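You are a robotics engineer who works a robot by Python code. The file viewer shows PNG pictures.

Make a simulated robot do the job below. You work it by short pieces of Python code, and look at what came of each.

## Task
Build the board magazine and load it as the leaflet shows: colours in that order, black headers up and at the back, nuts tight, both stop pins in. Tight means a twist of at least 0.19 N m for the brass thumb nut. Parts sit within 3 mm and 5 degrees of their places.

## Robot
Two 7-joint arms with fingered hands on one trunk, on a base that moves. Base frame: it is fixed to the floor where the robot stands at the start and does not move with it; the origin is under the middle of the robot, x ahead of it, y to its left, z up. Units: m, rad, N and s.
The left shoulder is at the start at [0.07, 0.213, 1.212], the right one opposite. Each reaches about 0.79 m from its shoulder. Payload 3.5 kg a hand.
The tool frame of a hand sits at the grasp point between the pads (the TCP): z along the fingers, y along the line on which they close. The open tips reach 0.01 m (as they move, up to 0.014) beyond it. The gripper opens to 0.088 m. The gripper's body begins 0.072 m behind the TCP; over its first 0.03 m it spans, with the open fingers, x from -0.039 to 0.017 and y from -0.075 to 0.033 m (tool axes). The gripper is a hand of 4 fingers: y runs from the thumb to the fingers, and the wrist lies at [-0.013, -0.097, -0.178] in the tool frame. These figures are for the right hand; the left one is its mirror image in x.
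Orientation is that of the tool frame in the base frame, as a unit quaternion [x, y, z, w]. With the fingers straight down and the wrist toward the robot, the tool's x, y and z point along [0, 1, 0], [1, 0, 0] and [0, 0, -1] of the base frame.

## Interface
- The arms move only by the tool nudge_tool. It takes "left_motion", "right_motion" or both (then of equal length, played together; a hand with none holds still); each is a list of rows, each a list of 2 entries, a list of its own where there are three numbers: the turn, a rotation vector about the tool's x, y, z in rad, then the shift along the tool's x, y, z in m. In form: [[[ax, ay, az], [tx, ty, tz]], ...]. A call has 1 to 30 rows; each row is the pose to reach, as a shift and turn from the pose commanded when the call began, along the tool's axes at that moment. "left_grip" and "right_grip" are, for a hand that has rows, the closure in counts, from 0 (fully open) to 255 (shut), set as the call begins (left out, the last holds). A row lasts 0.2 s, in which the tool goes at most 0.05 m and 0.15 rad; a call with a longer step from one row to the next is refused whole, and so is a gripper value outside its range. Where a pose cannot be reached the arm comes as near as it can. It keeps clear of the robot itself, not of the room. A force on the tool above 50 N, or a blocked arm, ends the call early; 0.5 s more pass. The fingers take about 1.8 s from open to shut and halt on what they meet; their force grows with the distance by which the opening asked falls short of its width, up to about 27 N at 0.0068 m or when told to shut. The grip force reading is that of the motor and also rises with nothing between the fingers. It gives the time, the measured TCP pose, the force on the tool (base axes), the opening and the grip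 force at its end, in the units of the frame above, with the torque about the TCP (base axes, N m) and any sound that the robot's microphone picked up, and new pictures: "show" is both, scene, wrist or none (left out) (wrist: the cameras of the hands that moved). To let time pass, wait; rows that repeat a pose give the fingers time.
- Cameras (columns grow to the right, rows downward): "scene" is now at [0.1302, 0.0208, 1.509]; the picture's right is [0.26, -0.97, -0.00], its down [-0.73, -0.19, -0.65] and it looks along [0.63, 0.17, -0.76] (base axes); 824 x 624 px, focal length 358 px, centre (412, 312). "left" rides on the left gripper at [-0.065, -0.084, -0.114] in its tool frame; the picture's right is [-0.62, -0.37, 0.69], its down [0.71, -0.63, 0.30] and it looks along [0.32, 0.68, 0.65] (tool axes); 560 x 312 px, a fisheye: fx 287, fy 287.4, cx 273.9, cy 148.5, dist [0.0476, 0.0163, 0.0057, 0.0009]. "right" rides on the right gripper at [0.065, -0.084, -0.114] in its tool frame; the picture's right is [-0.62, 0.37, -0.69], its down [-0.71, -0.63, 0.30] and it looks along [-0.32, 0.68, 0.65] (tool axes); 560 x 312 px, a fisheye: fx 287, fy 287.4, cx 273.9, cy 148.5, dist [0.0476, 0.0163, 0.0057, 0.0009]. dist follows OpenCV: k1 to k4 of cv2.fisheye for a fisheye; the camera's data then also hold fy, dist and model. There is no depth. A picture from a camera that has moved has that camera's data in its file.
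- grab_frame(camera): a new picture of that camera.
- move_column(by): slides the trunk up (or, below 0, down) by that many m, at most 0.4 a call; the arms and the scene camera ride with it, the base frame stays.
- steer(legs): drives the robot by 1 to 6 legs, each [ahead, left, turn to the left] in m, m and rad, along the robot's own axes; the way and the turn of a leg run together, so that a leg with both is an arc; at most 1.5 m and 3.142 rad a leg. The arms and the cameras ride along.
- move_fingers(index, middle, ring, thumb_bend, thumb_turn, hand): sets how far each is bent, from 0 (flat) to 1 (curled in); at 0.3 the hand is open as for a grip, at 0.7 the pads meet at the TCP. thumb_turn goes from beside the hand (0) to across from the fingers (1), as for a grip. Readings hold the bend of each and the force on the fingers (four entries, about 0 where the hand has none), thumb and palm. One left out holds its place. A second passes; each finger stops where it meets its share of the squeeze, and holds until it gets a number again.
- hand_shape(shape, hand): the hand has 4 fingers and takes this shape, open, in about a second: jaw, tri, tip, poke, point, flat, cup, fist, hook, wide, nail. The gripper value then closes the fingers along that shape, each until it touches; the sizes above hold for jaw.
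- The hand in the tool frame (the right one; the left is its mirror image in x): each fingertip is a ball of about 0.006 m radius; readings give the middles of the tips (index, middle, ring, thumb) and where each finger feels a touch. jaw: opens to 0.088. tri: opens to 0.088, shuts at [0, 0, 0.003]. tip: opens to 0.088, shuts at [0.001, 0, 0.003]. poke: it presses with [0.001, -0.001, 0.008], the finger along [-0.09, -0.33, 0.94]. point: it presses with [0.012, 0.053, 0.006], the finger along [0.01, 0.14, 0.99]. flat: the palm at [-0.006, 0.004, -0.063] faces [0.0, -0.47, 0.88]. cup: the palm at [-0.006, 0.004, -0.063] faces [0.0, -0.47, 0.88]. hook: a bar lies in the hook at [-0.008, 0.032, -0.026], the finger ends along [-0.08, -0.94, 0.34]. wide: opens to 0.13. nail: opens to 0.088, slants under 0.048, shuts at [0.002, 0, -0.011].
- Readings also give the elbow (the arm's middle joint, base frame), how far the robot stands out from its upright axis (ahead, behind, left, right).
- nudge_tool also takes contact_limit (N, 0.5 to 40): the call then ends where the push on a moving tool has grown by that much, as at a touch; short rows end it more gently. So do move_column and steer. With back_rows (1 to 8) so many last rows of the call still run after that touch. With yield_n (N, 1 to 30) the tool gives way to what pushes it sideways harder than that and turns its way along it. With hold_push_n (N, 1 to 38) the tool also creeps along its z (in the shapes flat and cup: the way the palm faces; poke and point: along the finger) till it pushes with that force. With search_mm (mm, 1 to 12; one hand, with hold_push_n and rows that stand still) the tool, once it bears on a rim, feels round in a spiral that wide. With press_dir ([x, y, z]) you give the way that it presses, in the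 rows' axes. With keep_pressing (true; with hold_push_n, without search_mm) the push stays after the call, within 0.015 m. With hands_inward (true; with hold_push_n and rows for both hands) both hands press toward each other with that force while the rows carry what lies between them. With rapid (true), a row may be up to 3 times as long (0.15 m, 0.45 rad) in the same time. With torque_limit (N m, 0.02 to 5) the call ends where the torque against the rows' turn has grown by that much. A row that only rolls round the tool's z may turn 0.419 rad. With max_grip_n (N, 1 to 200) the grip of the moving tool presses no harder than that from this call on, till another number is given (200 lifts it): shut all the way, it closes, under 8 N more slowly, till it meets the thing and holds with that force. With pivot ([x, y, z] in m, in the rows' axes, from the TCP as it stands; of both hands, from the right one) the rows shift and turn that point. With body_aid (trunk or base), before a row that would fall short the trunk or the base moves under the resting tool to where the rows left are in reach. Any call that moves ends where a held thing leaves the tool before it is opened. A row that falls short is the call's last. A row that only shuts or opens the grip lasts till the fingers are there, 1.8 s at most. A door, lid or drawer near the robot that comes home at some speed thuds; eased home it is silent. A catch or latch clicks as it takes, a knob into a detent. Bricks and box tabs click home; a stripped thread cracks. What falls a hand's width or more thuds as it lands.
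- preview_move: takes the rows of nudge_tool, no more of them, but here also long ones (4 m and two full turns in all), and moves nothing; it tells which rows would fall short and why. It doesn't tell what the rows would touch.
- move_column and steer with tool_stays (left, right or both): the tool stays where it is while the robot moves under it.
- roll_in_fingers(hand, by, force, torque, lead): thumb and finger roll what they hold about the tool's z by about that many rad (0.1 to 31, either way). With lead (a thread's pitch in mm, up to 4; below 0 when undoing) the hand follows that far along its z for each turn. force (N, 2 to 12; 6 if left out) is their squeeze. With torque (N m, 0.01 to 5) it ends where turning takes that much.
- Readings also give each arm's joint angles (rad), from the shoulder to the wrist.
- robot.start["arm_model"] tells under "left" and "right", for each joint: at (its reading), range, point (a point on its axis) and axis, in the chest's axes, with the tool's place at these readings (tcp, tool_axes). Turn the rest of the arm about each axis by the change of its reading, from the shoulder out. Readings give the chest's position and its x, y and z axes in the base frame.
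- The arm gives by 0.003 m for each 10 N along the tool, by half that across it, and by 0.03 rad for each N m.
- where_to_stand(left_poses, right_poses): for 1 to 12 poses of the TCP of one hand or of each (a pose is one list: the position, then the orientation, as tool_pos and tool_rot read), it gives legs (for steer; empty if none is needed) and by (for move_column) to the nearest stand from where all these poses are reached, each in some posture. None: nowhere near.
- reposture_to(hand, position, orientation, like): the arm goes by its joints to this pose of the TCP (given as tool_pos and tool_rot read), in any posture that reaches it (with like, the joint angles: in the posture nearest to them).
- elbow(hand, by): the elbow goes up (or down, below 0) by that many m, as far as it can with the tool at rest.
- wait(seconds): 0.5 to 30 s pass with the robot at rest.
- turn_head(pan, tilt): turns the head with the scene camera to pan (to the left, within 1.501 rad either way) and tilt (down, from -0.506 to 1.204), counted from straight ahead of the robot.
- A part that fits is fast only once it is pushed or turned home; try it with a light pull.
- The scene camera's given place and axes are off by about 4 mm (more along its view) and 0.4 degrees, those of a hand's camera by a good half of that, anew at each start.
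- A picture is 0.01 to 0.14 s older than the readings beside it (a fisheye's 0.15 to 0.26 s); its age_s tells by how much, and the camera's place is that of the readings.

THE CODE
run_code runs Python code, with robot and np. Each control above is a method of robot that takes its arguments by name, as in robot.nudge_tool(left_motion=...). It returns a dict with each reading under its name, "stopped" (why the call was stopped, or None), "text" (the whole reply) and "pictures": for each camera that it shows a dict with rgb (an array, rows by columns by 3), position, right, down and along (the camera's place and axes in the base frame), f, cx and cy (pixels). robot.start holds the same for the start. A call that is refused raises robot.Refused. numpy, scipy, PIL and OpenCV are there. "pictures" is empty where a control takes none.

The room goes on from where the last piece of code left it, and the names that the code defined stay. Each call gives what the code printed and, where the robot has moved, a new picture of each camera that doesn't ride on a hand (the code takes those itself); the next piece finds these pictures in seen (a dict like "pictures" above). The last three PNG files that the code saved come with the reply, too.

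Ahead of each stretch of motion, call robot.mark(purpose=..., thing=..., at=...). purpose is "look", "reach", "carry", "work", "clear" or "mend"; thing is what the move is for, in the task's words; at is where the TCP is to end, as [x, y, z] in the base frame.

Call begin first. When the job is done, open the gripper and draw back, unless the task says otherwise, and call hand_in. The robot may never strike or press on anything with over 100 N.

Request:
begin()

```text
The code runs in /workdir/runs/start0.
time: 0.0
left_tool_pos: [0.4515, 0.3366, 1.2213]
left_tool_rot: [0.707, 0.707, 0.0, 0.001]
left_wrist_force: [0.9, 0.0, 0.1]
left_wrist_torque: [0.02, 0.02, 0.01]
left_gripper_width: 0.0877
left_finger_force: 0.0
left_shape: jaw
left_bend: [0.3, 0.3, 0.3, 0.3, 0.97]
left_finger forces: [0.0, 0.1, 0.0, 0.1, 0.1, 0.1]
left_fingertips: [[-0.0048, 0.0486, 0.0021], [0.0091, 0.0503, 0.0038], [0.0236, 0.0505, 0.0002], [0.0001, -0.0498, 0.0012]]
left_joint angles: [2.845, -0.255, -0.948, 1.967, -0.939, -0.398, -0.077]
left_elbow: [0.1689, 0.1625, 1.4863]
right_tool_pos: [0.521, -0.0398, 1.1586]
right_tool_rot: [0.707, 0.707, 0.0, -0.001]
right_wrist_force: [0.0, -0.9, 0.8]
right_wrist_torque: [-0.01, -0.01, 0.03]
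right_gripper_width: 0.088
right_finger_force: 0.1
right_shape: jaw
right_bend: [0.3, 0.3, 0.3, 0.3, 0.97]
right_finger forces: [0.0, 0.0, 0.0, 0.0, 0.0, 0.1]
right_fingertips: [[0.005, 0.0487, 0.0023], [-0.0096, 0.0499, 0.003], [-0.0231, 0.05, -0.0001], [-0.0004, -0.0494, 0.001]]
right_joint angles: [2.487, 0.187, 1.031, 1.751, 1.047, -0.176, -0.031]
right_elbow: [0.2617, -0.2427, 1.4362]
trunk travel left (down, up): [-0.775, 0.065]
robot x, y, heading: [0.0027, -0.0019, 0.0]
stands out: [0.584, 0.265, 0.387, 0.306]
chest position: [0.0039, 0.0009, 1.2114]
chest axes: [[1.0, 0.0, -0.0027], [0.0, 1.0, -0.0005], [0.0027, 0.0005, 1.0]]
head pan, tilt: [0.258, 0.857]
at 0 s; pictures: scene
```

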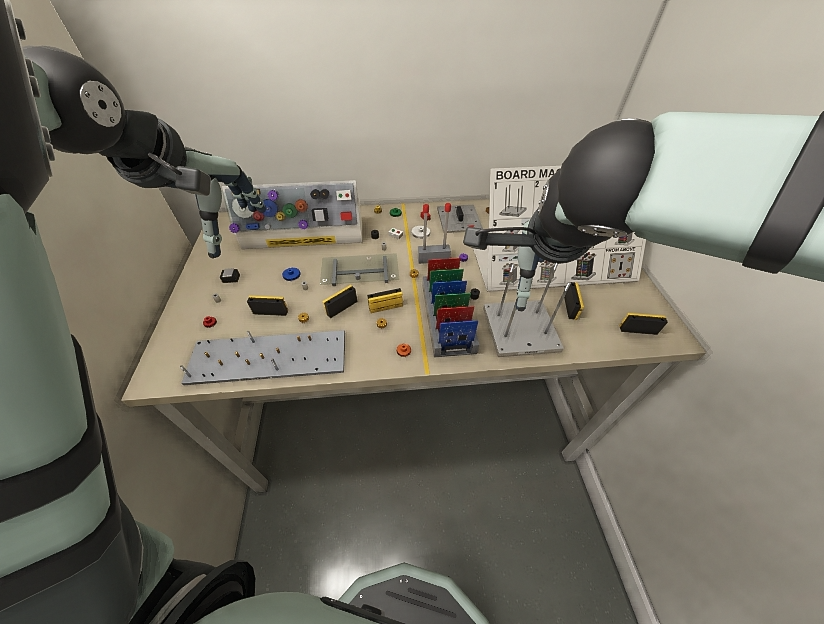

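```python
import numpy as np, cv2, os
from PIL import Image
print(os.getcwd())
print(robot.start.keys())
print(robot.start['arm_model'])
p = robot.start['pictures']['scene']
print({k:v for k,v in p.items() if k!='rgb'})
def crop(rgb, x0,y0,x1,y1, s, name):
    im = Image.fromarray(rgb[y0:y1,x0:x1]).resize(((x1-x0)*s,(y1-y0)*s), Image.LANCZOS)
    im.save(name)
crop(p['rgb'],400,150,720,400,4,'a.png')
crop(p['rgb'],150,150,470,400,4,'b.png')
r=robot.grab_frame(camera='right')
print(r.keys())
pr=r['pictures']['right']
print({k:v for k,v in pr.items() if k!='rgb'})
Image.fromarray(pr['rgb']).resize((1120,624),Image.LANCZOS).save('c.png')
```

```text
/workdir/runs/start0
dict_keys(['stopped', 'text', 'time', 'left_tool_pos', 'left_tool_rot', 'left_wrist_force', 'left_wrist_torque', 'left_gripper_width', 'left_finger_force', 'left_shape', 'left_bend', 'left_finger forces', 'left_fingertips', 'left_joint angles', 'left_elbow', 'right_tool_pos', 'right_tool_rot', 'right_wrist_force', 'right_wrist_torque', 'right_gripper_width', 'right_finger_force', 'right_shape', 'right_bend', 'right_finger forces', 'right_fingertips', 'right_joint angles', 'right_elbow', 'trunk travel left (down, up)', 'robot x, y, heading', 'stands out', 'chest position', 'chest axes', 'head pan, tilt', 'pictures', 'arm_model'])
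{'left': {'at': [2.84541, -0.25412, -0.94789, 1.96716, -0.93934, -0.39759, -0.07732], 'range': [[-1.15192, 2.96706], [-0.40143, 2.56563], [-2.56563, 2.56563], [0.03491, 2.51327], [-1.46608, 1.46608], [-2.00713, 2.00713], [-3.00197, 3.00197]], 'point': [[0.0667, 0.1448, 0.0004], [0.0667, 0.2123, 0.0005], [0.0915, 0.19, 0.0825], [0.1672, 0.1607, 0.2746], [0.2838, 0.345, 0.2259], [0.3464, 0.3471, 0.1898], [0.3798, 0.3471, 0.146]], 'axis': [[0.0, -1.0, -0.0005], [-0.9572, -0.0001, 0.2893], [-0.28, 0.2518, -0.9264], [-0.735, 0.5645, 0.3756], [0.4967, 0.0712, 0.865], [0.0614, -0.997, 0.0468], [-0.6059, 0.0, 0.7956]], 'slides': [False, False, False, False, False, False, False], 'tcp': [0.4442, 0.3345, 0.0124], 'tool_axes': [[0.0001, 1.0, 0.0], [1.0, -0.0001, 0.0051], [0.0051, 0.0, -1.0]]}, 'right': {'at': [2.48727, 0.18623, 1.03201, 1.75022, 1.04755, -0.17698, -0.03229], 'range': [[-1.15192, 2.96706], [-0.40143, 2.56563], [-2.56563, 2.56563], [0.03491, 2.51327], [-1.46608, 1.46608], [-2.00713, 2.00713], [-3.00197, 3.00197]], 'point': [[0.0667, -0.146, 0.0003], [0.0667, -0.2135, 0.0002], [0.1195, -0.2299, 0.0694], [0.2571, -0.2438, 0.2255], [0.3631, -0.0535, 0.1756], [0.4163, -0.0539, 0.1267], [0.4496, -0.0538, 0.0829]], 'axis': [[0.0, -1.0, -0.0005], [0.7952, 0.0003, -0.6064], [0.5959, -0.1855, 0.7813], [-0.6249, 0.5039, 0.5963], [-0.6764, 0.0319, -0.7359], [-0.0255, -0.9995, -0.0199], [0.6056, 0.0004, -0.7958]], 'slides': [False, False, False, False, False, False, False], 'tcp': [0.514, -0.0412, -0.0507], 'tool_axes': [[-0.0002, 1.0, 0.0004], [1.0, 0.0002, 0.0047], [0.0047, 0.0004, -1.0]]}}
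{'position': array([0.1302, 0.0208, 1.509 ]), 'right': array([ 2.557e-01, -9.668e-01, -2.000e-04]), 'down': array([-0.7323, -0.1935, -0.6529]), 'along': array([ 0.6312,  0.1671, -0.7574]), 'f': 358.1, 'cx': 412.0, 'cy': 312.0, 'age_s': 0.101}
dict_keys(['stopped', 'text', 'taken', 'pictures'])
{'position': array([0.4367, 0.0243, 1.272 ]), 'right': array([ 0.3707, -0.6196,  0.6919]), 'down': array([-0.6291, -0.7155, -0.3037]), 'along': array([ 0.6833, -0.3227, -0.655 ]), 'f': 287.0, 'cx': 273.9, 'cy': 148.5, 'fy': 287.4, 'dist': array([0.0476, 0.0163, 0.0057, 0.0009]), 'model': 'fisheye', 'age_s': 0.228}
at 0 s; pictures: a.png, b.png, c.png
```

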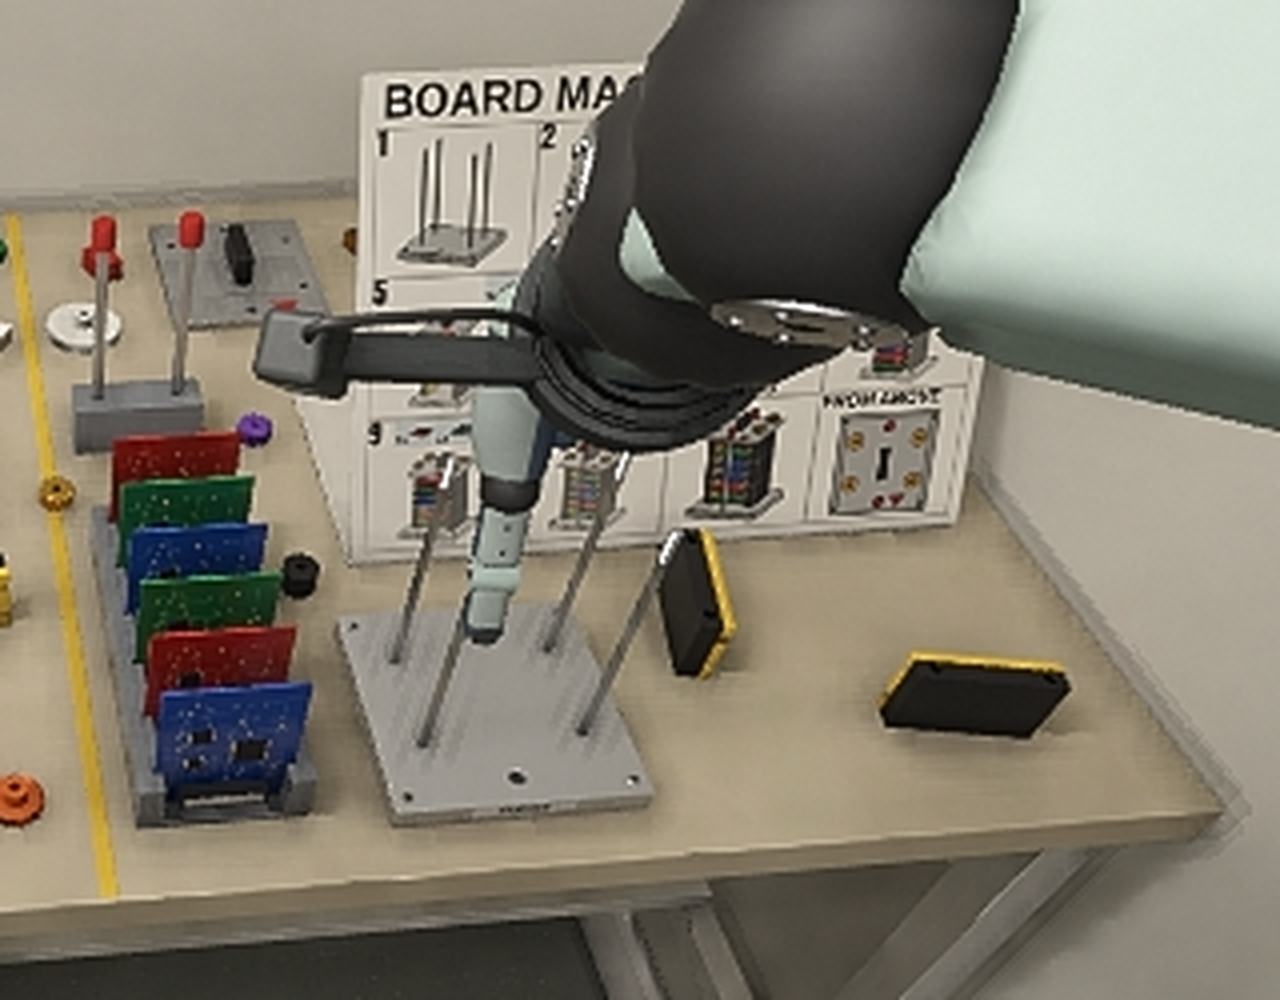

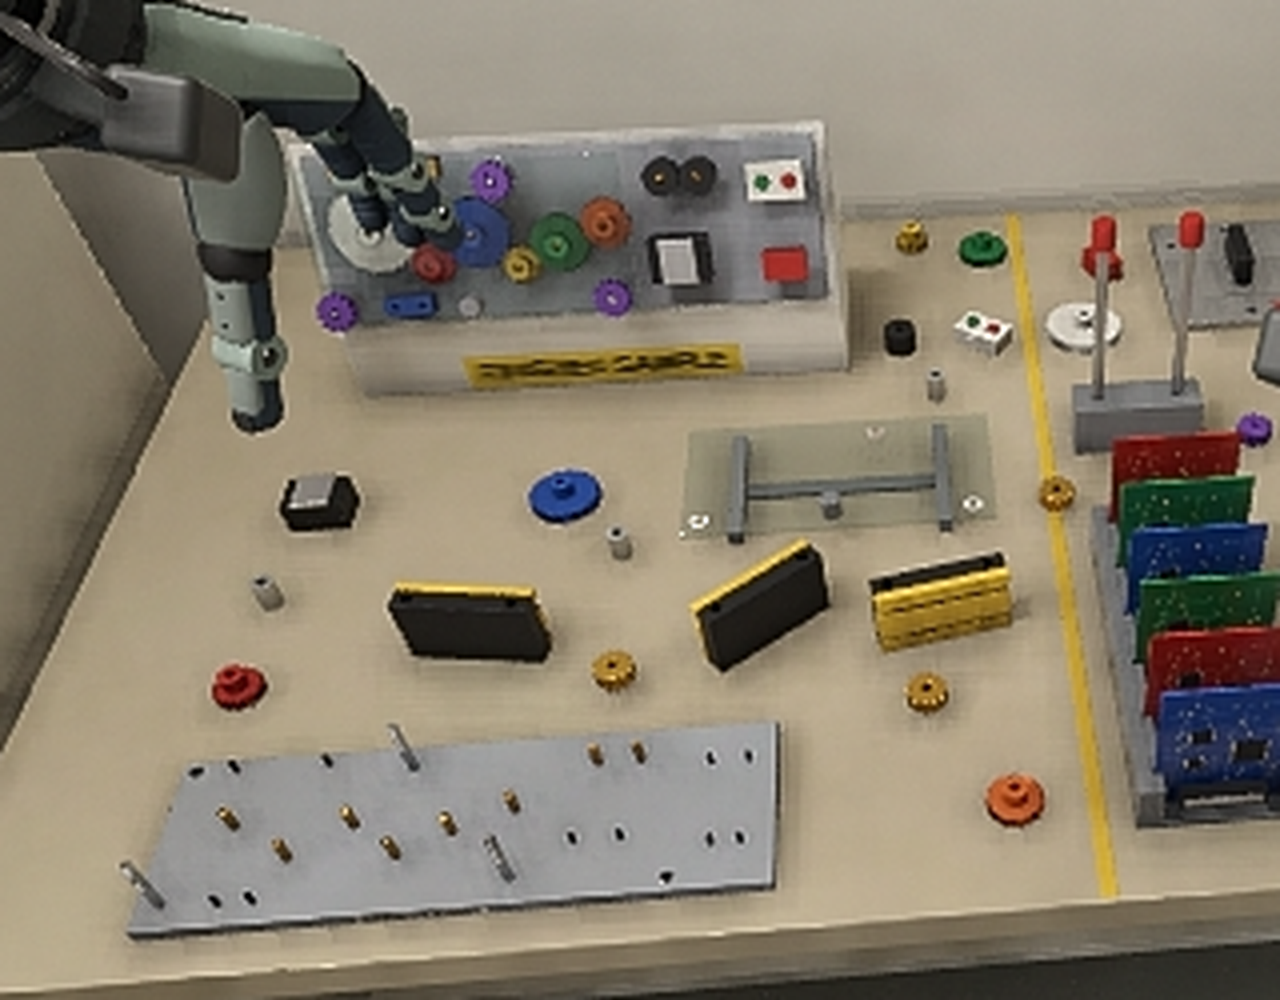

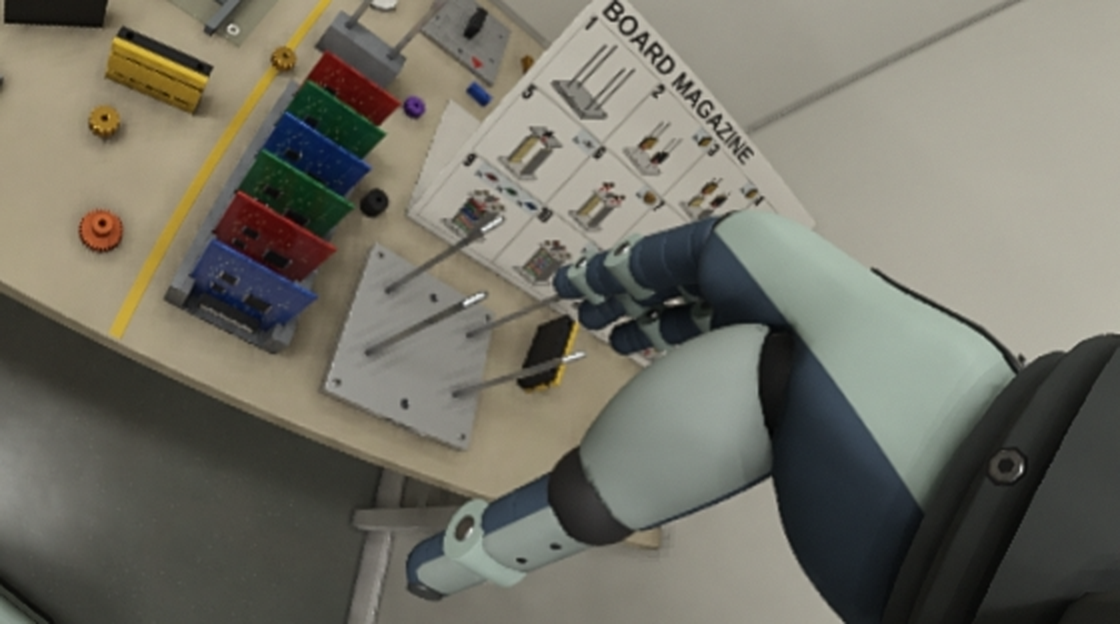

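```python
helpers = r'''
import numpy as np, cv2
from PIL import Image, ImageDraw
from scipy.spatial.transform import Rotation as Rot
def camR(p): 
    R=np.array([p['right'],p['down'],p['along']],float).T
    u,s,vt=np.linalg.svd(R); return u@vt
def ray(p,u,v):
    if p.get('model')=='fisheye':
        x=(u-p['cx'])/p['f']; y=(v-p['cy'])/p['fy']; td=np.hypot(x,y); th=td; k=p['dist']
        for _ in range(20):
            f=th*(1+k[0]*th**2+k[1]*th**4+k[2]*th**6+k[3]*th**8)-td
            df=1+3*k[0]*th**2+5*k[1]*th**4+7*k[2]*th**6+9*k[3]*th**8
            th-=f/df
        d=np.array([np.sin(th)*x/max(td,1e-12),np.sin(th)*y/max(td,1e-12),np.cos(th)])
    else:
        d=np.array([(u-p['cx'])/p['f'],(v-p['cy'])/p['f'],1.]); d/=np.linalg.norm(d)
    return camR(p)@d
def proj(p,X):
    X=np.asarray(X,float); one=X.ndim==1; X=np.atleast_2d(X)
    c=(X-p['position'])@camR(p)
    if p.get('model')=='fisheye':
        r=np.hypot(c[:,0],c[:,1]); th=np.arctan2(r,c[:,2]); k=p['dist']
        td=th*(1+k[0]*th**2+k[1]*th**4+k[2]*th**6+k[3]*th**8)
        o=np.stack([p['cx']+p['f']*td*c[:,0]/np.maximum(r,1e-12),p['cy']+p['fy']*td*c[:,1]/np.maximum(r,1e-12)],1)
    else:
        o=np.stack([p['cx']+p['f']*c[:,0]/c[:,2],p['cy']+p['f']*c[:,1]/c[:,2]],1)
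    return o[0] if one else o
def onz(p,u,v,z):
    d=ray(p,u,v); t=(z-p['position'][2])/d[2]; return p['position']+t*d
def tri(obs):
    A=np.zeros((3,3)); b=np.zeros(3)
    for p,u,v in obs:
        d=ray(p,u,v); M=np.eye(3)-np.outer(d,d); A+=M; b+=M@p['position']
    X=np.linalg.solve(A,b)
    return X,[np.round(proj(p,X)-[u,v],1) for p,u,v in obs]
def crop(rgb,x0,y0,x1,y1,s,name,grid=0,pts=None,gamma=1):
    a=rgb[y0:y1,x0:x1]
    if gamma!=1: a=(255*(a/255.)**gamma).astype(np.uint8)
    im=Image.fromarray(a).resize((a.shape[1]*s,a.shape[0]*s),Image.BICUBIC)
    d=ImageDraw.Draw(im)
    if grid:
        for x in range((x0//grid+1)*grid,x1,grid):
            X=(x-x0+0.5)*s; d.line([(X,0),(X,8)],fill=(255,0,0)); d.text((X+2,8),str(x),fill=(255,0,0))
            for y in range((y0//grid+1)*grid,y1,grid):
                Y=(y-y0+0.5)*s; d.line([(X-2,Y),(X+2,Y)],fill=(0,255,255)); d.line([(X,Y-2),(X,Y+2)],fill=(0,255,255))
        for y in range((y0//grid+1)*grid,y1,grid):
            Y=(y-y0+0.5)*s; d.line([(0,Y),(8,Y)],fill=(255,0,0)); d.text((10,Y-5),str(y),fill=(255,0,0))
    if pts is not None:
        for u,v in np.atleast_2d(pts):
            X=(u-x0+0.5)*s; Y=(v-y0+0.5)*s
            d.ellipse([X-2,Y-2,X+2,Y+2],outline=(255,0,255))
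    if name: im.save(name)
    return im
def grab(cam,n=1):
    ps=[robot.grab_frame(camera=cam)['pictures'][cam] for _ in range(n)]
    p=dict(ps[-1]); p['rgb']=np.mean([q['rgb'].astype(float) for q in ps],0).round().astype(np.uint8)
    return p
np.set_printoptions(precision=4,suppress=True,linewidth=160)
'''
open('helpers.py','w').write(helpers)
exec(helpers)
S0=grab('scene',6); R0=grab('right',6); L0=grab('left',6)
crop(L0['rgb'],0,0,560,312,2,'a.png')
crop(R0['rgb'],60,0,340,240,5,'b.png',grid=20)
crop(S0['rgb'],400,180,600,380,6,'c.png',grid=20)
```

```text
at 0 s; pictures: a.png, b.png, c.png
```

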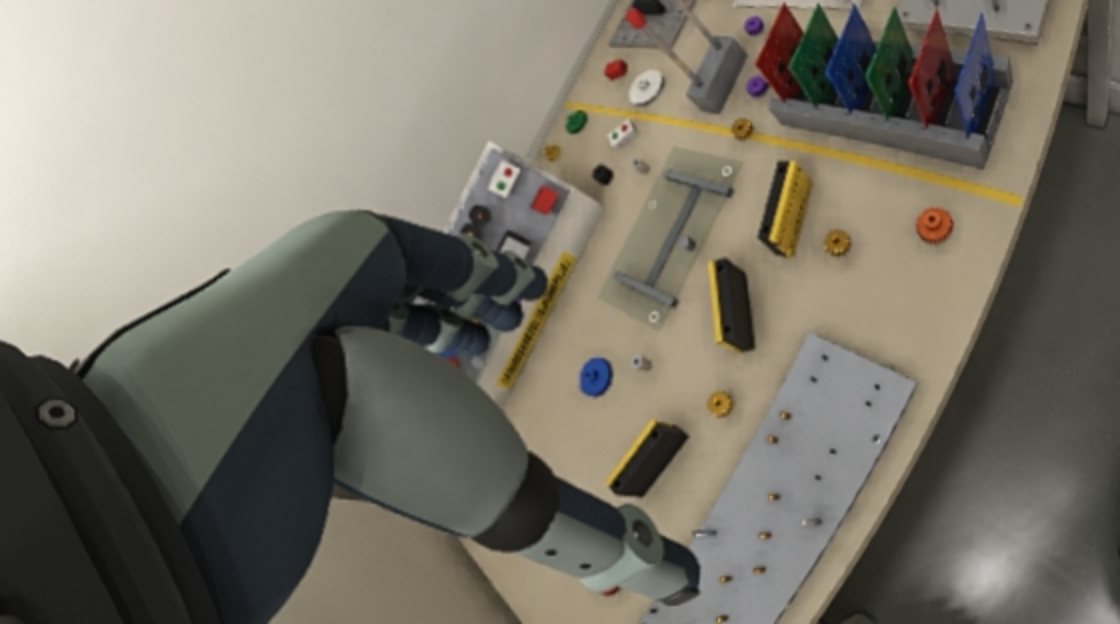

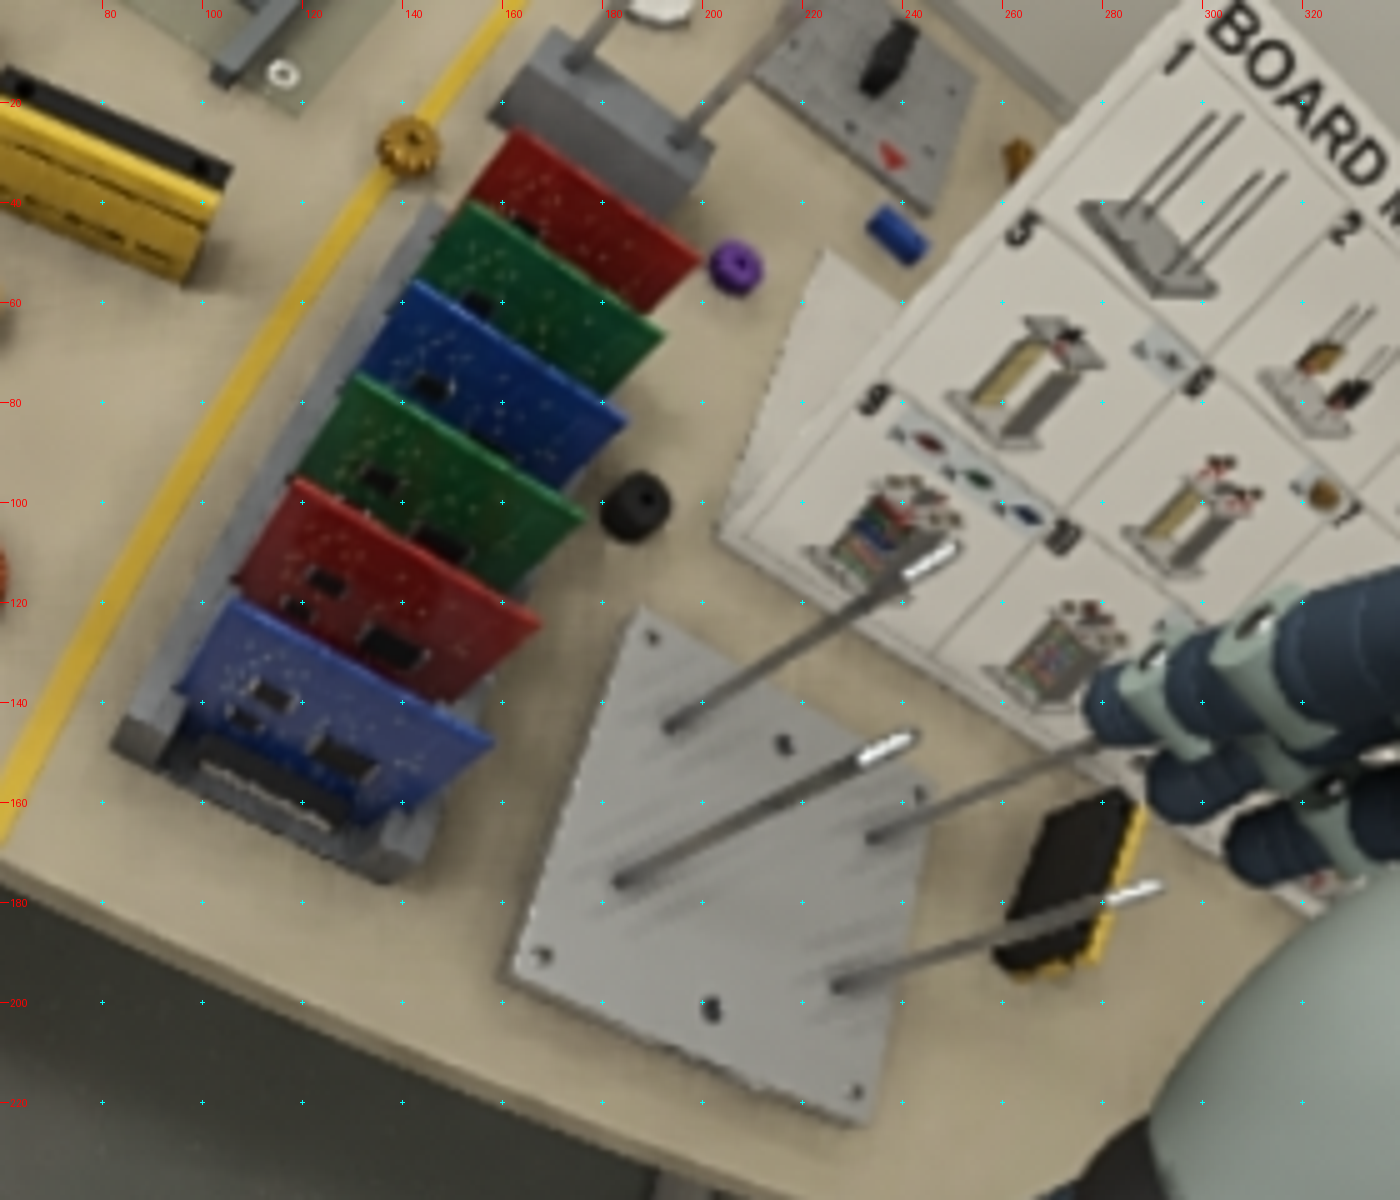

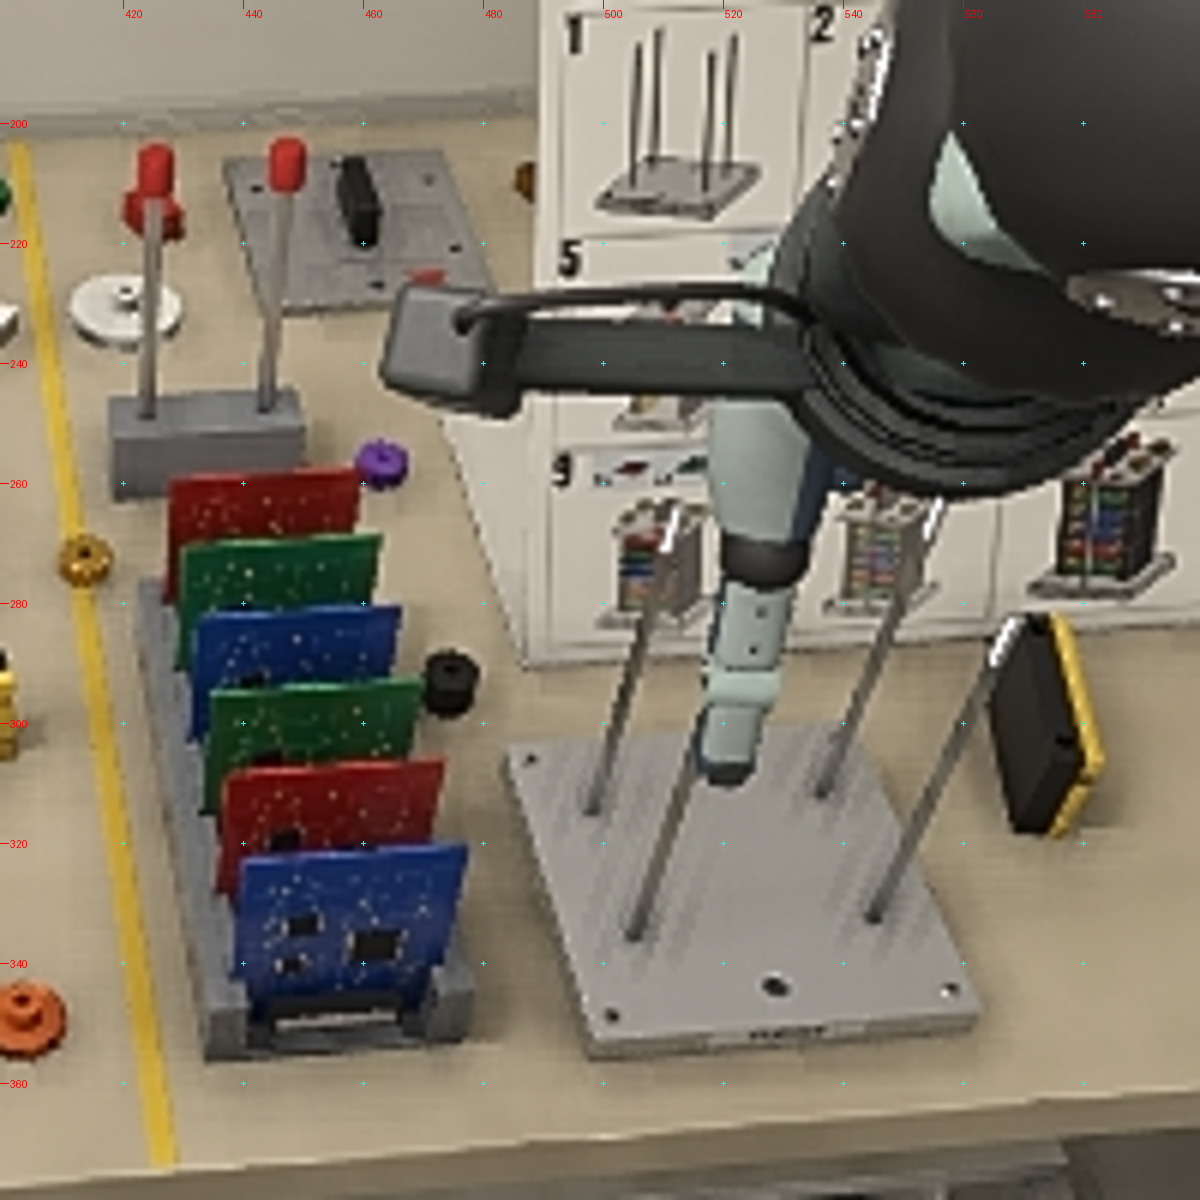

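```python
for n,a,b in [('hole',(528.5,343.7),(201.7,201.5)),('FL',(505.3,335.5),(183.5,176)),('FR',(545,332),(226.8,196.8)),('BL',(498.2,314.5),(193.3,145)),('BR',(536.3,311.7),(234.2,167)),
 ('BLtop',(512.5,263.5),(250.5,109)),('FRtop',(569.5,282.5),(291.5,176.7)),('nut',(413.5,271.5),(142,27.2)),('leafletBL',(487,290.5),(203,107)),
 ('blue TL',(439.7,322.5),(106,119.2)),('blue TR',(477.3,320.5),(158,148)),('red TL',(427.5,259.5),(162.5,25.5)),('red TR',(459,257.5),(199.5,51.2)),
 ('pinfootL',(424,248.5),(174.5,12.5)),('pinfootR',(444,247.5),(195.5,27.5)),('tri',(471,225.5),(237.7,31))]:
    print(n,*tri([(S0,*a),(R0,*b)]))
```

```text
hole [ 0.656  -0.1141  0.8513] [array([ 1. , -0.4]), array([-1.4, -0.2])]
FL [ 0.6687 -0.0624  0.8478] [array([ 1.2, -0.3]), array([-1.6, -0.6])]
FR [ 0.6962 -0.1475  0.8549] [array([ 0.6, -0.4]), array([-0.9, -0. ])]
BL [ 0.7211 -0.0393  0.8562] [array([ 1.2, -0.3]), array([-1.6, -0.6])]
BR [ 0.7511 -0.1253  0.8591] [array([ 0.7, -0.6]), array([-1.1,  0.1])]
BLtop [ 0.6832 -0.0331  1.0483] [array([ 0.1, -0.2]), array([-0.4,  0.1])]
FRtop [ 0.6968 -0.1499  1.0128] [array([-0. ,  0.1]), array([ 0.1, -0. ])]
nut [0.8756 0.2123 0.7932] [array([0.4, 0.9]), array([ 0.3, -1.3])]
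leafletBL [ 0.804  -0.0047  0.847 ] [array([ 1.5, -0.4]), array([-1.8, -0.8])]
blue TL [0.6069 0.082  0.9193] [array([2. , 0.9]), array([-1.9, -3.1])]
blue TR [0.6268 0.0067 0.929 ] [array([ 1.8, -0. ]), array([-2.4, -1.6])]
red TL [0.8504 0.167  0.8693] [array([0.5, 1.2]), array([ 0.5, -1.7])]
red TR [0.8969 0.0861 0.8556] [array([1.1, 1.1]), array([-0.2, -2.1])]
pinfootL [0.9953 0.2105 0.7858] [array([0.1, 0.5]), array([ 0.4, -0.5])]
pinfootR [1.0506 0.1559 0.7584] [array([0. , 0.3]), array([ 0.2, -0.3])]
tri [1.4159 0.1008 0.6038] [array([ 0.6, -0.3]), array([-0.7, -0.2])]
at 0 s; pictures: none, as the robot has not moved
```

```python
crop(L0['rgb'],280,0,560,230,5,'a.png',grid=20)
crop(S0['rgb'],230,240,430,400,7,'b.png',grid=20)
```

```text
at 0 s; pictures: a.png, b.png
```

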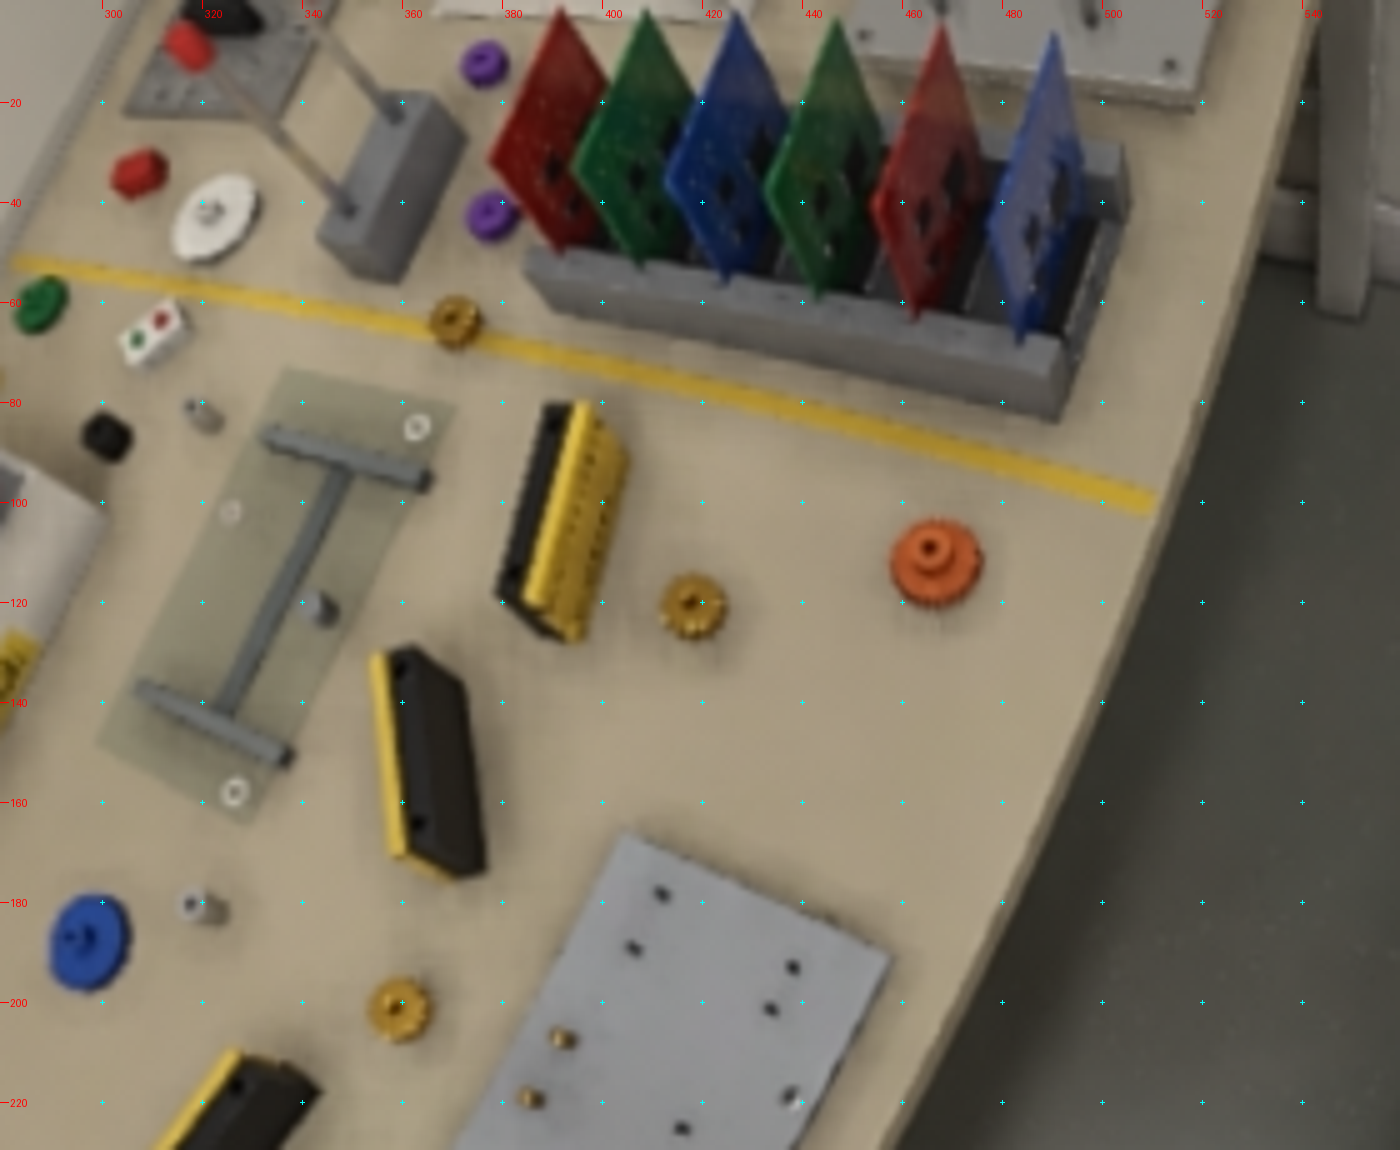

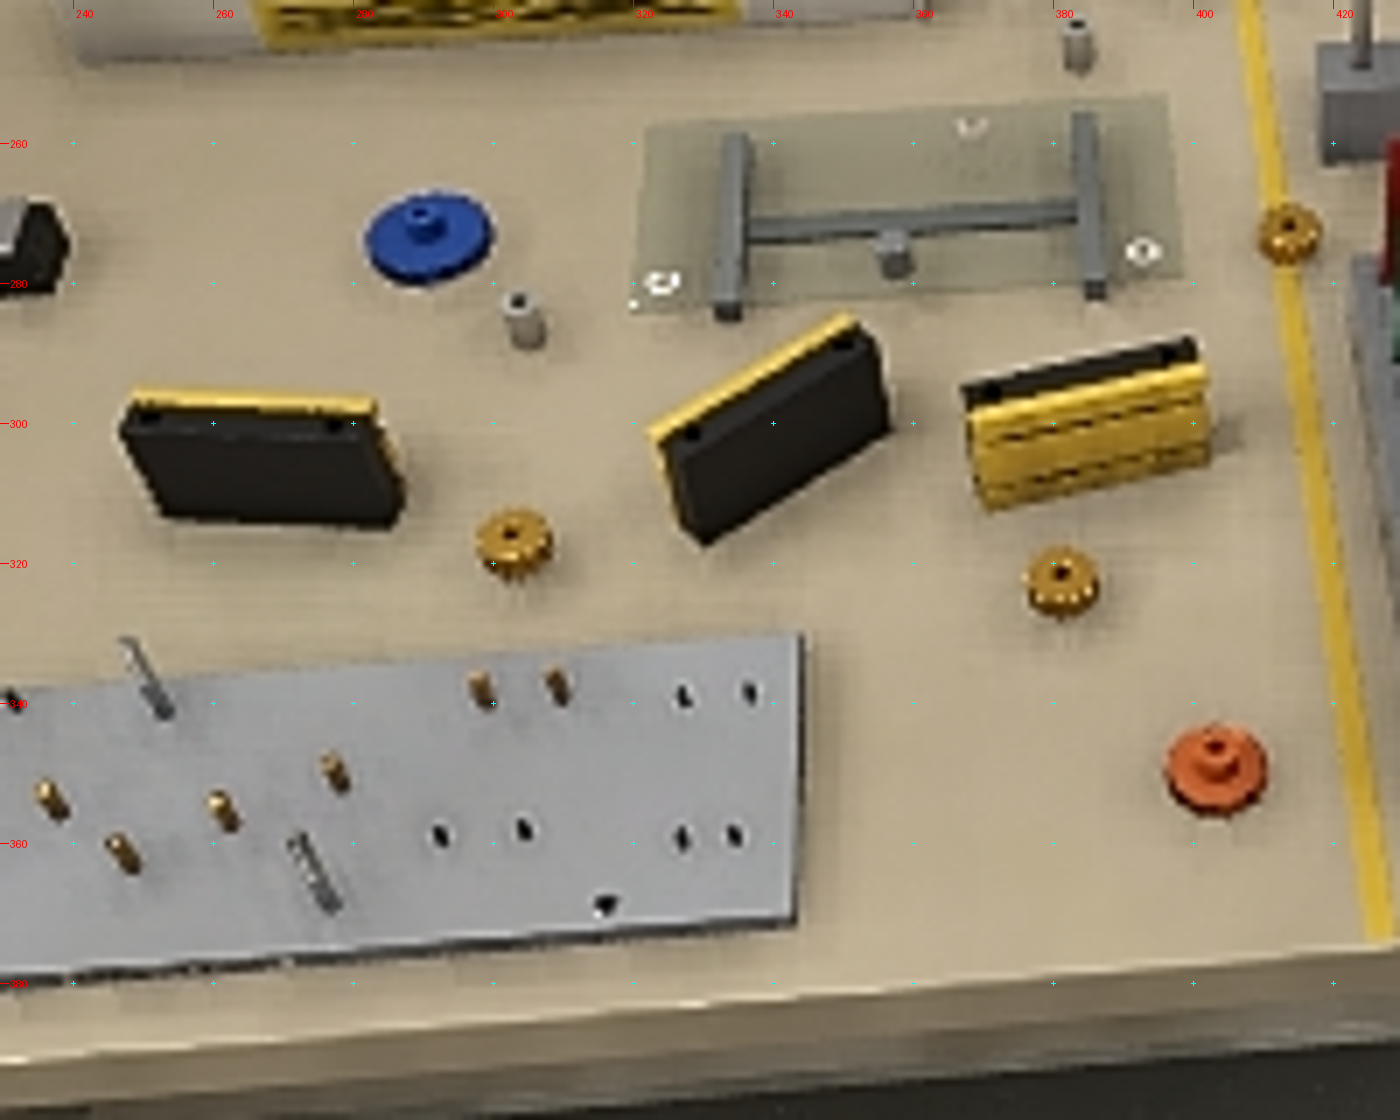

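```python
for n,a,b in [('nut1',(413.6,271.5),(370,63.2)),('nut2',(381.2,321.3),(417.6,120)),('nut3',(302.6,315.7),(358.6,201.2)),('gear',(403.2,346.2),(465.3,109)),
('g1 hole a',(371,295.5),(382.5,114.5)),('g1 hole b',(396.7,290),(390,84)),('g2 a',(328.3,301.2),(363.2,164)),('g2 b',(350,288.5),(359.3,133.5)),
('plate hole',(327,338.7),(406.3,189.2)),('plate hole',(334.5,358.7),(438.2,193)),('ring',(392.7,275.2),(363,85)),('tape end',(426.5,373.5),(509.5,100)),
('blueTL',(439.7,322.5),(477.5,45)),('blueTR',(477.3,320.5),(490,6)),('redTL',(427.5,259.5),(377,31.5)),('redTR',(459,257.5),(391.7,1)),('pinL',(424,248.5),(349.2,41.5)),('pinR',(444,247.5),(358.8,22.5)),('pinLtop',(425.3,204.5),(315,7)),('base FL screw',(501.5,348.5),(513.5,12.5)),('base BL screw',(488,306),(452.5,6.5))]:
    print(n,*tri([(S0,*a),(L0,*b)]))
def topview(p,z,x0,x1,y0,y1,res,name,grid=0.05):
    xs=np.arange(x1,x0,-res); ys=np.arange(y1,y0,-res)
    X,Y=np.meshgrid(xs,ys,indexing='ij')
    uv=proj(p,np.stack([X.ravel(),Y.ravel(),np.full(X.size,z)],1)).astype(np.float32)
    im=cv2.remap(p['rgb'],uv[:,0].reshape(X.shape),uv[:,1].reshape(X.shape),cv2.INTER_CUBIC)
    im=Image.fromarray(im); d=ImageDraw.Draw(im)
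    if grid:
        for x in np.arange(np.ceil(x0/grid)*grid,x1,grid):
            d.text((2,(x1-x)/res-5),'%.3f'%x,fill=(255,0,0))
            for y in np.arange(np.ceil(y0/grid)*grid,y1,grid):
                U,V=(y1-y)/res,(x1-x)/res
                d.line([(U-3,V),(U+3,V)],fill=(0,255,255)); d.line([(U,V-3),(U,V+3)],fill=(0,255,255))
        for y in np.arange(np.ceil(y0/grid)*grid,y1,grid): d.text(((y1-y)/res-12,2),'%.3f'%y,fill=(255,0,0))
    if name: im.save(name)
    return im
topview(S0,0.85,0.35,1.25,-0.55,0.9,0.001,'a.png',0.1)
```

```text
nut1 [0.8152 0.1979 0.8536] [array([-0.1,  0.2]), array([-0.1, -0.2])]
nut2 [0.6317 0.2284 0.8525] [array([ 0.3, -0.3]), array([0.2, 0.5])]
nut3 [0.5951 0.4103 0.8609] [array([ 0.8, -0.6]), array([0.1, 1.3])]
gear [0.577  0.1587 0.8511] [array([ 0.4, -0.5]), array([0.3, 0.7])]
g1 hole a [0.6739 0.2657 0.8876] [array([ 0.1, -0.2]), array([0.1, 0.3])]
g1 hole b [0.7103 0.2125 0.8845] [array([ 0.1, -0.3]), array([0.2, 0.3])]
g2 a [0.6255 0.3524 0.8952] [array([ 0.4, -0.4]), array([0.2, 0.7])]
g2 b [0.6807 0.3211 0.8907] [array([ 0.2, -0.3]), array([0.2, 0.4])]
plate hole [0.5504 0.3297 0.8555] [array([ 0.7, -0.6]), array([0.2, 1.2])]
plate hole [0.5078 0.2941 0.8504] [array([ 0.8, -0.7]), array([0.2, 1.4])]
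ring [0.7829 0.246  0.8587] [array([ 0. , -0.1]), array([0. , 0.1])]
tape end [0.5339 0.0937 0.8321] [array([ 0.6, -0.8]), array([0.4, 1.2])]
blueTL [0.5937 0.0845 0.9373] [array([ 0., -0.]), array([0. , 0.1])]
blueTR [0.6227 0.0103 0.9339] [array([ 0.2, -0.4]), array([0.3, 0.4])]
redTL [0.7738 0.1527 0.9408] [array([-0.,  0.]), array([-0., -0.])]
redTR [0.8004 0.081  0.94  ] [array([-0.1,  0.2]), array([-0.2, -0.2])]
pinL [0.8887 0.1874 0.8764] [array([-0.,  0.]), array([-0., -0.])]
pinR [0.9081 0.1352 0.8756] [array([-0.,  0.]), array([-0., -0.])]
pinLtop [0.8898 0.188  1.0106] [array([-0.1,  1. ]), array([-0.9, -0.7])]
base FL screw [ 0.6303 -0.0553  0.8457] [array([ 0.1, -0.2]), array([0.2, 0.3])]
base BL screw [ 0.7482 -0.0101  0.8481] [array([ 0. , -0.1]), array([0.1, 0.1])]
at 0 s; pictures: a.png
```

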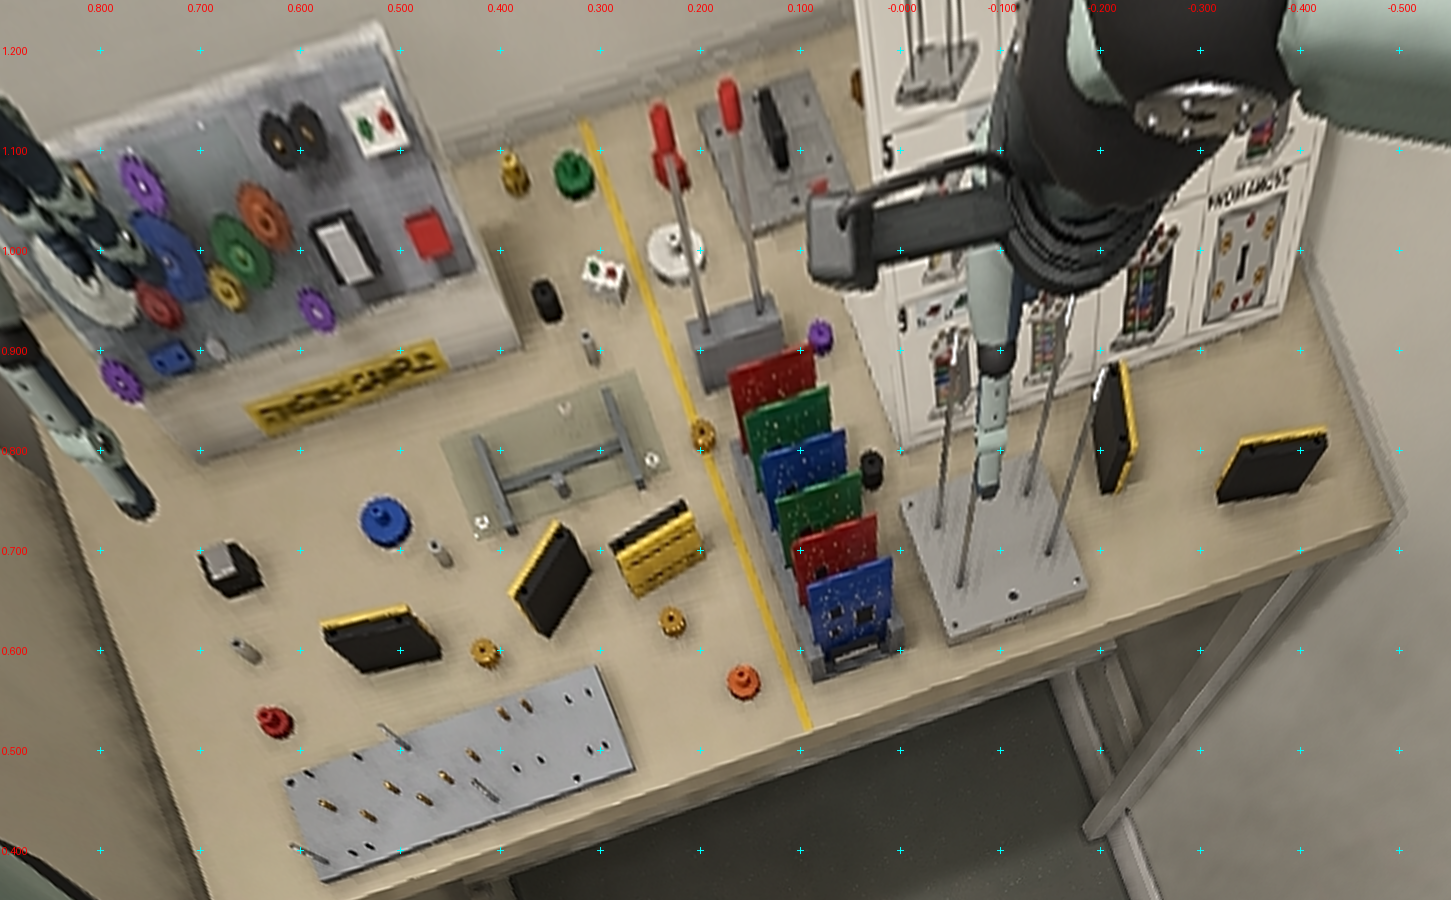

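```python
ZT=0.835
for n,uv,z in [('FLcorner',(122,401),ZT),('FRcorner',(707,352),ZT),('tape front',(426.5,373.5),ZT),('tape back',(403,203),ZT),('BL',(200,235),ZT),('right edge',(645,272),ZT),
 ('skirt R1',(575,460),0),('skirt R2',(640,620),0),('skirtL',(237,555),0),('skirtL2',(262,405),0),('legR foot',(566,460),0),('legL foot',(262,492),0)]:
    X=onz(S0,*uv,z); print(n,X)
a=onz(S0,122,401,ZT); b=onz(S0,707,352,ZT); print(np.degrees(np.arctan2(-(a-b)[0],(a-b)[1])))
a=onz(S0,426.5,373.5,ZT); b=onz(S0,403,203,ZT); print(np.degrees(np.arctan2((b-a)[1],(b-a)[0])))
TH=np.radians(20.3)
def RT(th): return np.array([[np.cos(th),-np.sin(th),0],[np.sin(th),np.cos(th),0],[0,0,1]])
for n,uv,z in [('FLcorner',(122,401),ZT),('FRcorner',(707,352),ZT),('tape front',(426.5,373.5),ZT),('tape back',(403,203),ZT),('BL',(200,235),ZT),('right edge',(645,272),ZT),
 ('skirt R1',(575,460),0),('skirt R2',(640,620),0),('skirtL',(237,555),0),('skirtL2',(262,405),0),('legR foot',(566,460),0),('legL foot',(262,492),0),('leaflet BL',(487,290.5),ZT),('leaflet BR',(638,281),ZT),('handle',(459.5,212),0.86),('nut4',(488,209),0.85),('g4',(577,293),0.885),('g5',(646,316),0.885)]:
    X=onz(S0,*uv,z); print(n,RT(TH).T@X)
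crop(S0['rgb'],150,360,824,624,2,'a.png',grid=50,gamma=0.7)
print(robot.start['text'])
```

```text
FLcorner [0.3077 0.6819 0.835 ]
FRcorner [ 0.747  -0.5075  0.835 ]
tape front [0.53   0.0942 0.835 ]
tape back [1.1528 0.3228 0.835 ]
BL [0.8265 0.8741 0.835 ]
right edge [ 0.9959 -0.4127  0.835 ]
skirt R1 [ 0.7837 -0.4976  0.    ]
skirt R2 [ 0.318  -0.6826  0.    ]
skirtL [0.1419 0.6597 0.    ]
skirtL2 [0.6738 0.8703 0.    ]
legR foot [ 0.7743 -0.4619  0.    ]
legL foot [0.3471 0.6808 0.    ]
20.271893090337944
20.150105425420147
FLcorner [0.5251 0.5328 0.835 ]
FRcorner [ 0.5245 -0.7351  0.835 ]
tape front [ 0.5297 -0.0955  0.835 ]
tape back [ 1.1932 -0.0972  0.835 ]
BL [1.0784 0.5331 0.835 ]
right edge [ 0.7909 -0.7326  0.835 ]
skirt R1 [ 0.5624 -0.7386  0.    ]
skirt R2 [ 0.0614 -0.7505  0.    ]
skirtL [0.362  0.5695 0.    ]
skirtL2 [0.9339 0.5825 0.    ]
legR foot [ 0.5659 -0.7018  0.    ]
legL foot [0.5617 0.5181 0.    ]
leaflet BL [ 0.7629 -0.2838  0.835 ]
leaflet BR [ 0.759  -0.6956  0.835 ]
handle [ 1.086  -0.2678  0.86  ]
nut4 [ 1.1086 -0.3662  0.85  ]
g4 [ 0.6869 -0.4787  0.885 ]
g5 [ 0.6017 -0.6065  0.885 ]
time: 0.0
left_tool_pos: [0.4515, 0.3366, 1.2213]
left_tool_rot: [0.707, 0.707, 0.0, 0.001]
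left_wrist_force: [0.9, 0.0, 0.1]
left_wrist_torque: [0.02, 0.02, 0.01]
left_gripper_width: 0.0877
left_finger_force: 0.0
left_shape: jaw
left_bend: [0.3, 0.3, 0.3, 0.3, 0.97]
left_finger forces: [0.0, 0.1, 0.0, 0.1, 0.1, 0.1]
left_fingertips: [[-0.0048, 0.0486, 0.0021], [0.0091, 0.0503, 0.0038], [0.0236, 0.0505, 0.0002], [0.0001, -0.0498, 0.0012]]
left_joint angles: [2.845, -0.255, -0.948, 1.967, -0.939, -0.398, -0.077]
left_elbow: [0.1689, 0.1625, 1.4863]
right_tool_pos: [0.521, -0.0398, 1.1586]
right_tool_rot: [0.707, 0.707, 0.0, -0.001]
right_wrist_force: [0.0, -0.9, 0.8]
right_wrist_torque: [-0.01, -0.01, 0.03]
right_gripper_width: 0.088
right_finger_force: 0.1
right_shape: jaw
right_bend: [0.3, 0.3, 0.3, 0.3, 0.97]
right_finger forces: [0.0, 0.0, 0.0, 0.0, 0.0, 0.1]
right_fingertips: [[0.005, 0.0487, 0.0023], [-0.0096, 0.0499, 0.003], [-0.0231, 0.05, -0.0001], [-0.0004, -0.0494, 0.001]]
right_joint angles: [2.487, 0.187, 1.031, 1.751, 1.047, -0.176, -0.031]
right_elbow: [0.2617, -0.2427, 1.4362]
trunk travel left (down, up): [-0.775, 0.065]
robot x, y, heading: [0.0027, -0.0019, 0.0]
stands out: [0.584, 0.265, 0.387, 0.306]
chest position: [0.0039, 0.0009, 1.2114]
chest axes: [[1.0, 0.0, -0.0027], [0.0, 1.0, -0.0005], [0.0027, 0.0005, 1.0]]
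head pan, tilt: [0.258, 0.857]
at 0 s; pictures: a.png
```

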